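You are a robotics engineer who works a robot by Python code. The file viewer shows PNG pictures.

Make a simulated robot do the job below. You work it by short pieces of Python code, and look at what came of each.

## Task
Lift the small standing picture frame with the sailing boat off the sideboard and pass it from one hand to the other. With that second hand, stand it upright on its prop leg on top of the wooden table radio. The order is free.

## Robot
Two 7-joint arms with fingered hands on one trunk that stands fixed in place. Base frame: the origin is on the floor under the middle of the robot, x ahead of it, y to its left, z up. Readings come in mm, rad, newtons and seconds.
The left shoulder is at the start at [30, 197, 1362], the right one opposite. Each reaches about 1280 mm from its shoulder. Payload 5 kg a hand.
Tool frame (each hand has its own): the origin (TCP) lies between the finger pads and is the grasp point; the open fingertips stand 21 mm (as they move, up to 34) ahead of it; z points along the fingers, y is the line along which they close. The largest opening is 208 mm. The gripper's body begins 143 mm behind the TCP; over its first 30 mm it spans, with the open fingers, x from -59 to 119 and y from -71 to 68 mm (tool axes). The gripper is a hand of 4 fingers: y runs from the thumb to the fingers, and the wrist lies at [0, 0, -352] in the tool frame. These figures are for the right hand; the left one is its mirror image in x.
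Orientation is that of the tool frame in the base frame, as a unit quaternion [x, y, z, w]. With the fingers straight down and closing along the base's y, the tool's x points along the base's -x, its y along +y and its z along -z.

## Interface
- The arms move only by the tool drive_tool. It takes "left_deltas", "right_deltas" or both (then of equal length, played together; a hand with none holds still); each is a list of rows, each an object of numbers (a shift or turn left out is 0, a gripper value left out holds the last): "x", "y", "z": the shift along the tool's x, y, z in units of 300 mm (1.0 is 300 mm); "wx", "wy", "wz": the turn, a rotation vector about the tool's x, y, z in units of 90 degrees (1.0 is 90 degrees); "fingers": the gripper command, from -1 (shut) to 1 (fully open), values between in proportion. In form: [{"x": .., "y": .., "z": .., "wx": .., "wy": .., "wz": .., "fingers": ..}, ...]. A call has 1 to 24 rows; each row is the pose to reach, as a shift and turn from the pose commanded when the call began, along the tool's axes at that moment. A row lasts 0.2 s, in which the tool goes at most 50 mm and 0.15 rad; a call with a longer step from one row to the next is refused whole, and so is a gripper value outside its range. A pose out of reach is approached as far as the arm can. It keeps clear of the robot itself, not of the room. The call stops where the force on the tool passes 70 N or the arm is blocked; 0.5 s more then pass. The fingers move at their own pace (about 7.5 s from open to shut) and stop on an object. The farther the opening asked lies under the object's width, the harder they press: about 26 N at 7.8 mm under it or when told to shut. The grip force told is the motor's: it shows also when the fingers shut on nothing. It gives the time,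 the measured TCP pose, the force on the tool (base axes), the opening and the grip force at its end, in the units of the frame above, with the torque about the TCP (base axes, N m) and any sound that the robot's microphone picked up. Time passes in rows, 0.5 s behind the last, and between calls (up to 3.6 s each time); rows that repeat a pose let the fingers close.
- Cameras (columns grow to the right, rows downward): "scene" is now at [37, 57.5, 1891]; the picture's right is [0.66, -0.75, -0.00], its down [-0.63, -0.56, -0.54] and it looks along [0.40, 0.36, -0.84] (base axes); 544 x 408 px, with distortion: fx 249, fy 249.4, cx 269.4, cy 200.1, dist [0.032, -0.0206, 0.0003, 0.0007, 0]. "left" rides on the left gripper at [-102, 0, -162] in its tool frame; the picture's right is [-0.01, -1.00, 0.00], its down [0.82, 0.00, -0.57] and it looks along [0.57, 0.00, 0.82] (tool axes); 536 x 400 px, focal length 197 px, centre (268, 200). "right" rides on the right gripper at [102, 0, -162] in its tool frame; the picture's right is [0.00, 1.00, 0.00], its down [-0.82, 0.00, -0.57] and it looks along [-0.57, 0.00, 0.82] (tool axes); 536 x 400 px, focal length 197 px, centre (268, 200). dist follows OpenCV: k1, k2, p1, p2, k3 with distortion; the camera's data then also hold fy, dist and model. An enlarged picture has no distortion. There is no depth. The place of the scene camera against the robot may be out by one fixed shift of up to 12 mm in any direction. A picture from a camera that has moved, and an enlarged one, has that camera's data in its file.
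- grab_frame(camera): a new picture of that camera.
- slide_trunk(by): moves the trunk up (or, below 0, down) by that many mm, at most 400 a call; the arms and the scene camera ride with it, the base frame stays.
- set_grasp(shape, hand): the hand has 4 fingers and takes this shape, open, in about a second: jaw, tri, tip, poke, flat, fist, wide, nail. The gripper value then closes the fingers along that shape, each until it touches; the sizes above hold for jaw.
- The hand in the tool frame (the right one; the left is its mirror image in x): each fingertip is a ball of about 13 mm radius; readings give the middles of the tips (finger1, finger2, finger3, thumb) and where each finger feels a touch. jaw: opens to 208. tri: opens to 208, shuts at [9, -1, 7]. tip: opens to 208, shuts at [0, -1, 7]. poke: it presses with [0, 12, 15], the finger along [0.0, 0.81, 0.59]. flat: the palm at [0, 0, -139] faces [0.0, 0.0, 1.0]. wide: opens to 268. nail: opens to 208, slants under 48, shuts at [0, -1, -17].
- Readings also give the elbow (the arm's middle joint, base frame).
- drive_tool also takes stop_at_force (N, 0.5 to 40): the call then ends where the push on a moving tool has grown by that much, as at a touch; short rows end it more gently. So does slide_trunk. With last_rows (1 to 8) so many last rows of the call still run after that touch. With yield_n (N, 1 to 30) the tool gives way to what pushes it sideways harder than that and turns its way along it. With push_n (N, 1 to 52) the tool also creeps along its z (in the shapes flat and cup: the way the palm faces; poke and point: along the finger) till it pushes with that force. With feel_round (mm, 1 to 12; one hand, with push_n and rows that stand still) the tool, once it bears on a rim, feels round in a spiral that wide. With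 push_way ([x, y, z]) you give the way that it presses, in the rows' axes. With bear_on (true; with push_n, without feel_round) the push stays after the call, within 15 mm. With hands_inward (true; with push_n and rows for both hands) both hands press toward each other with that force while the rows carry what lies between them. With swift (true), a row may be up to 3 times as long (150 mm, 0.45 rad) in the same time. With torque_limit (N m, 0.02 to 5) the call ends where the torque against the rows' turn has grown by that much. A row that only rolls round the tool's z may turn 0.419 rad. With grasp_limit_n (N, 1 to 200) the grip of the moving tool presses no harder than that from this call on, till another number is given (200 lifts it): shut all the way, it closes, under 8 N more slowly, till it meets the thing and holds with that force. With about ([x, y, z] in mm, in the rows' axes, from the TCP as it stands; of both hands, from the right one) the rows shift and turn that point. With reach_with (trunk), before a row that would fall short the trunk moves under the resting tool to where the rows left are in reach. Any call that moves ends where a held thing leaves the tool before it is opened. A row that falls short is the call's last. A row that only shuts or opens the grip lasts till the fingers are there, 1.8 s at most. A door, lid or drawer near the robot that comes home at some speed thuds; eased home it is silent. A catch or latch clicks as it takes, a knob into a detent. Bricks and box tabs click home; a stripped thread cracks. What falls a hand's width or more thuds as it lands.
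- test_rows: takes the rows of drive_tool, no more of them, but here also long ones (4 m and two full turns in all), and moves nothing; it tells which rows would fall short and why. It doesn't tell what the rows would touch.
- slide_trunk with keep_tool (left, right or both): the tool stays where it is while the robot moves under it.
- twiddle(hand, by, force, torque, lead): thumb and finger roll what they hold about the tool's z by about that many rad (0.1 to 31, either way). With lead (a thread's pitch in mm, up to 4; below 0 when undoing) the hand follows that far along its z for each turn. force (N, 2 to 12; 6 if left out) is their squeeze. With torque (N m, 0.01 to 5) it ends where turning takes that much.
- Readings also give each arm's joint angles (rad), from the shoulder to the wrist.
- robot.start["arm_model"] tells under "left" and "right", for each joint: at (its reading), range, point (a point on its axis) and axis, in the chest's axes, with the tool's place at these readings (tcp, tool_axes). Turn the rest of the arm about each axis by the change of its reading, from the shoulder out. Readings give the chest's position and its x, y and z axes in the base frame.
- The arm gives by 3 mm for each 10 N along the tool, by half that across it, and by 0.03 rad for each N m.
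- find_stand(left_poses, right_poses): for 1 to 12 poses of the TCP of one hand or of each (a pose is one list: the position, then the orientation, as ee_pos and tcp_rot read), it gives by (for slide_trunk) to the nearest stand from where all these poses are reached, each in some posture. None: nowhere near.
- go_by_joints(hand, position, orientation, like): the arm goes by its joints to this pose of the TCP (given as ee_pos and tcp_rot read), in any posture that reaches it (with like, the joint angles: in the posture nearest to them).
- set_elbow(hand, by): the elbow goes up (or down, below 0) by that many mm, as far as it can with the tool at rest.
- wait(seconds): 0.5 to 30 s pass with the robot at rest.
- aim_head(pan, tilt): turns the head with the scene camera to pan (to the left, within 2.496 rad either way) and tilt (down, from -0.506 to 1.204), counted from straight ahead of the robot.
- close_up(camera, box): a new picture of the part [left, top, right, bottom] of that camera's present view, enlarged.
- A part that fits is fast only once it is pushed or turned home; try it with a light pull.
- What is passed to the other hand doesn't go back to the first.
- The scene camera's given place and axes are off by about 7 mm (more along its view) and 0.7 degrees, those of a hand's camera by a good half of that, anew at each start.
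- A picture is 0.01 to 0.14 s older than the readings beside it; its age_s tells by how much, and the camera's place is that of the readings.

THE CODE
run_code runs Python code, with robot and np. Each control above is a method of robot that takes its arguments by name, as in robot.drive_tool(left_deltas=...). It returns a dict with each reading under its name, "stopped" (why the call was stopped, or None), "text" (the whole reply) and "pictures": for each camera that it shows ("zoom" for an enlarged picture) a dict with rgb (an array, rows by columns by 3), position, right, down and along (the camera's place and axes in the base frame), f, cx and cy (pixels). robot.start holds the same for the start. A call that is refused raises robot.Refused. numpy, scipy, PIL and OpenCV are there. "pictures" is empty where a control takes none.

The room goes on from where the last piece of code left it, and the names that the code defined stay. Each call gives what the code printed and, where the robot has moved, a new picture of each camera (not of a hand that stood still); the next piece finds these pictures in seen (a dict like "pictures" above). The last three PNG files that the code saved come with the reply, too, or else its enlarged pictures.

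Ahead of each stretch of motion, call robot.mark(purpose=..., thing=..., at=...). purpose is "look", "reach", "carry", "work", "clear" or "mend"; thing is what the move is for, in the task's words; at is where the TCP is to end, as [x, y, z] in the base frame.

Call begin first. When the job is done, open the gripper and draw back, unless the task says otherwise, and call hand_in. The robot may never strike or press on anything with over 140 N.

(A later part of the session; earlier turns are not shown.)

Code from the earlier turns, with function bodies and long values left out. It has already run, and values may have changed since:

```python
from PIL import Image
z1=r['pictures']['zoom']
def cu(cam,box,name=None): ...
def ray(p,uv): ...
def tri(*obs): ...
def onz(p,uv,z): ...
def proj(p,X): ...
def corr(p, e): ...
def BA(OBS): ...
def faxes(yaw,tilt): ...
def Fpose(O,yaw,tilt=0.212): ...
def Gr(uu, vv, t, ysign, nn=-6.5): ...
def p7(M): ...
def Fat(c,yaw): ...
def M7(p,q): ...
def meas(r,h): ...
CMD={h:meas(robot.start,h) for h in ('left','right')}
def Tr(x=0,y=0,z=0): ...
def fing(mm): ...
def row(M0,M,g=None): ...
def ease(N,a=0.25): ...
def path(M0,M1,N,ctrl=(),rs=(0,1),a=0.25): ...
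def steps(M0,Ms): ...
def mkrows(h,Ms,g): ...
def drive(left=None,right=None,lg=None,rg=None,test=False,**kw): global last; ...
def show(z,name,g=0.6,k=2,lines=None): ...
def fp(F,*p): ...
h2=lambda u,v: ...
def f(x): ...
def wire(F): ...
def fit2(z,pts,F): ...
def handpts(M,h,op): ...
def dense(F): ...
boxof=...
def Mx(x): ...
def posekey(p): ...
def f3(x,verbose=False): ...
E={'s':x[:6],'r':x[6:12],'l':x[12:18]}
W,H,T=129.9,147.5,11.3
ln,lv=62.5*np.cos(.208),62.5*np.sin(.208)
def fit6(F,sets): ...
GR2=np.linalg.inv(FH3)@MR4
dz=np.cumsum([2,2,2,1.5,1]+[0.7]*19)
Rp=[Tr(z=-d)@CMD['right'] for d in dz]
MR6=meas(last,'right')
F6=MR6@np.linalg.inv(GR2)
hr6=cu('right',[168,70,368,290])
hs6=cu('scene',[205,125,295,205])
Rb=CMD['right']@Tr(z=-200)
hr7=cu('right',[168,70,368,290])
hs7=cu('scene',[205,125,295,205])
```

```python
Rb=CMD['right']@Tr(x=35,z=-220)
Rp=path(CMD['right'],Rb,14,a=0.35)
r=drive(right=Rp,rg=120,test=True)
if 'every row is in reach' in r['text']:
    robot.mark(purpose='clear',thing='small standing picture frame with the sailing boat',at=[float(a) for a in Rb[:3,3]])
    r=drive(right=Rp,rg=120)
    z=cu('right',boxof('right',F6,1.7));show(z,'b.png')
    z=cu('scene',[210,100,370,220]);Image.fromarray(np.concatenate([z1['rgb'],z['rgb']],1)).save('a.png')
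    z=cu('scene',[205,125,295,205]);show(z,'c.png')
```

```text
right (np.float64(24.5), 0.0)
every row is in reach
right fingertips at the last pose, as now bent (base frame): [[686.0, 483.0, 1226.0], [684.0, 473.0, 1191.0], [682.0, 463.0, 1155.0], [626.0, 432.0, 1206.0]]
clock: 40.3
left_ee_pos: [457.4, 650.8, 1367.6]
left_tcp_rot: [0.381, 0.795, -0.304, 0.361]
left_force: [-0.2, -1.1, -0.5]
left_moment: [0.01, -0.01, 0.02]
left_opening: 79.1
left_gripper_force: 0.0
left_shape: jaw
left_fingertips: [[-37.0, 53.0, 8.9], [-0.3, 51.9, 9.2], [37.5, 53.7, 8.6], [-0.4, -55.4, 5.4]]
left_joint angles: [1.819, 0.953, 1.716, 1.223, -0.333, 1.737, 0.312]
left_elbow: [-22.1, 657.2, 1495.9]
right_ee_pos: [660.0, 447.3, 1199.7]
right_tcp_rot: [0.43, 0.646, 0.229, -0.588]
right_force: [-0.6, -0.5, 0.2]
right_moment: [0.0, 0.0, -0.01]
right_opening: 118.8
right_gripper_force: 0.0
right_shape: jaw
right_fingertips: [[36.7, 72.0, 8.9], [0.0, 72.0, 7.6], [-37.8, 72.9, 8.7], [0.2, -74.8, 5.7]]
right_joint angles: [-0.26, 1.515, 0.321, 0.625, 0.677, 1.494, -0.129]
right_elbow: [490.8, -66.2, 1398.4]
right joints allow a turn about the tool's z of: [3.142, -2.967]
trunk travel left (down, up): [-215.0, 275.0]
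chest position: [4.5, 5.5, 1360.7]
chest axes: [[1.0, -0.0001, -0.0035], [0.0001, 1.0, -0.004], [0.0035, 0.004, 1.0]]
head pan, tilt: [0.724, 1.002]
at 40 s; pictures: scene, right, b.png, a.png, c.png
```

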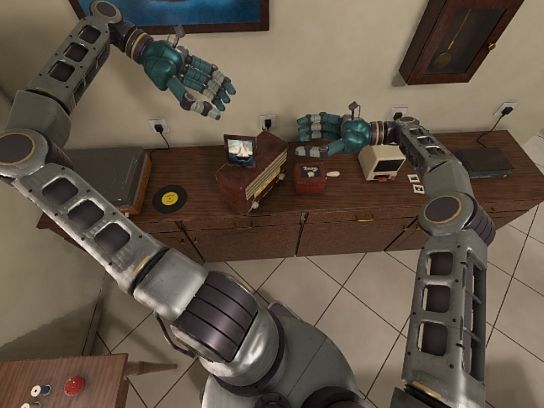

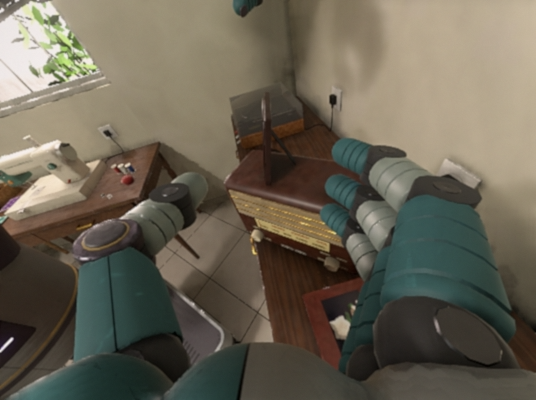

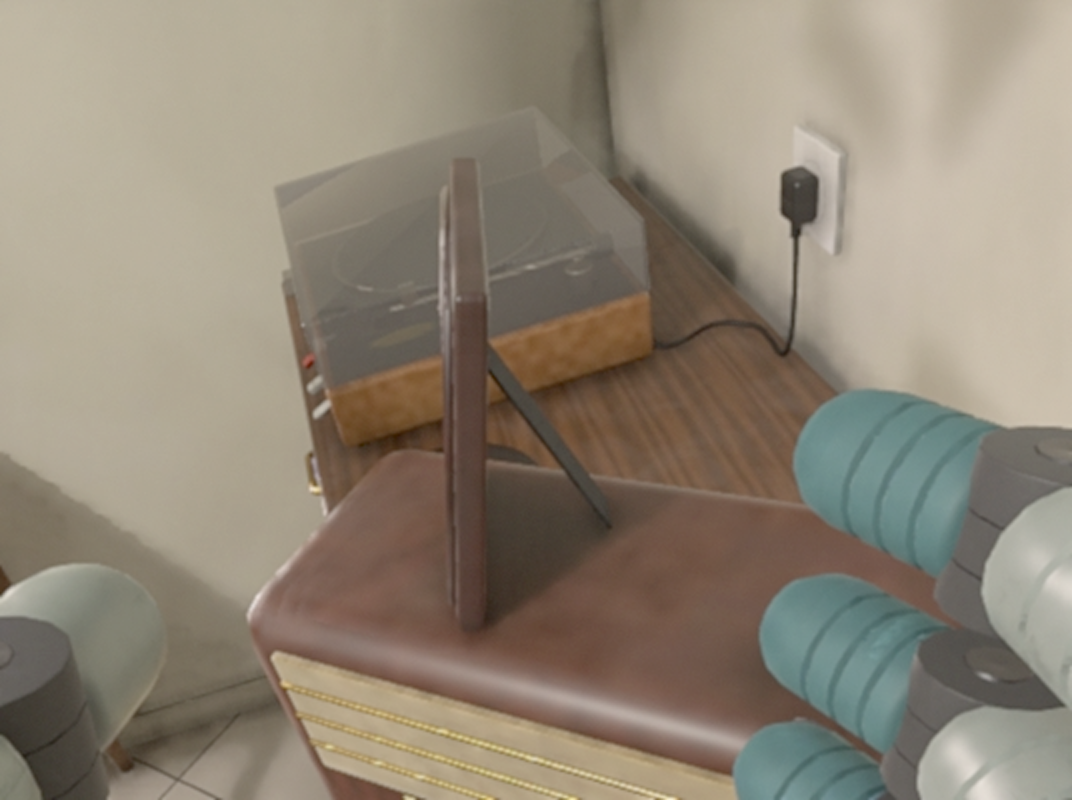

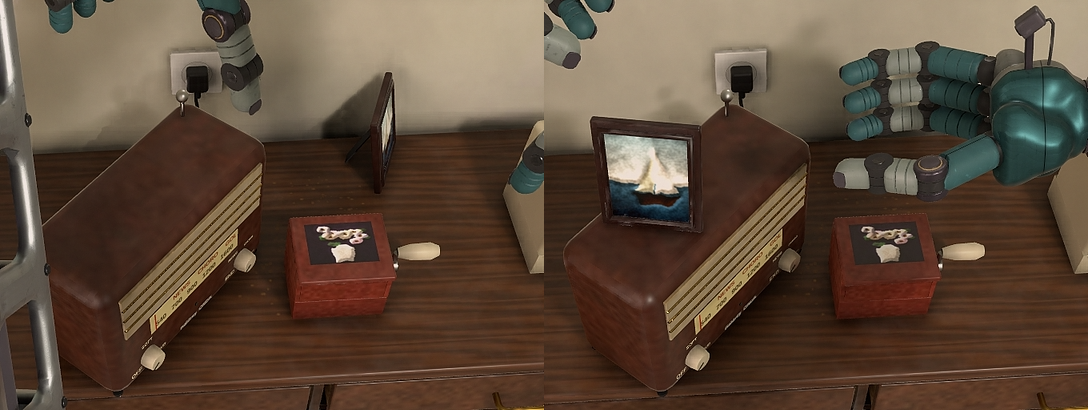

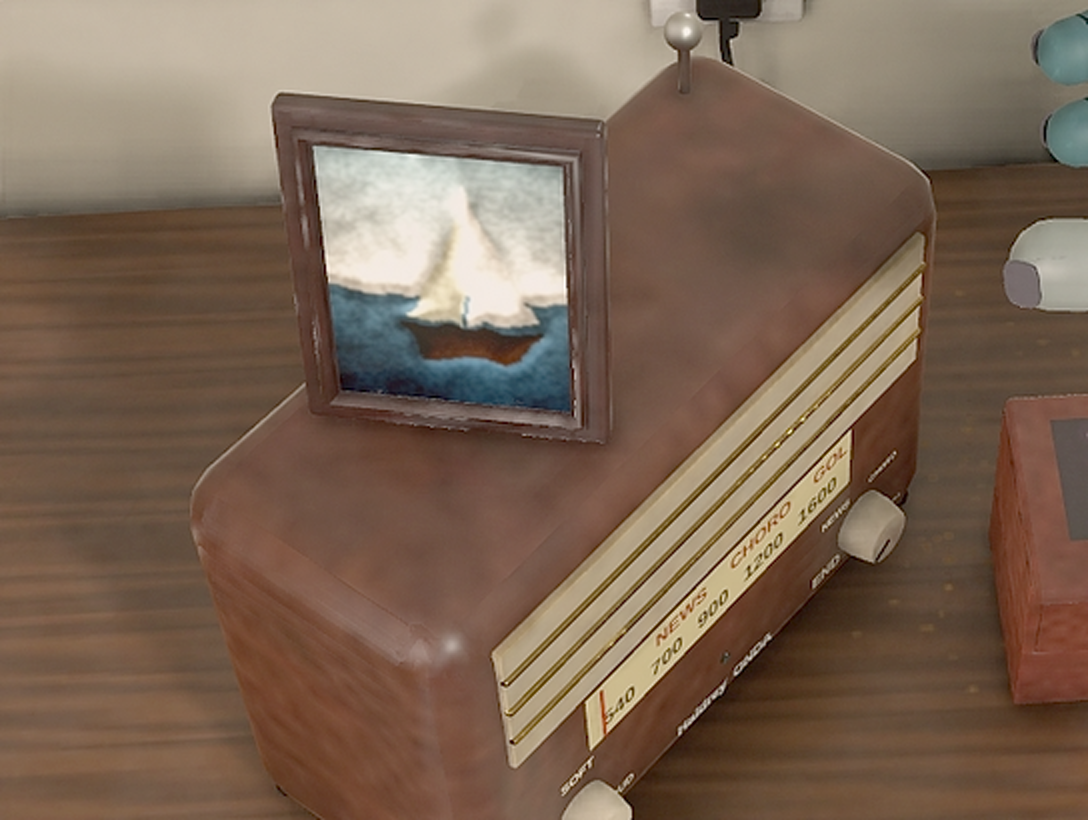

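Request:
hand_in()

```text
Handed in.
```

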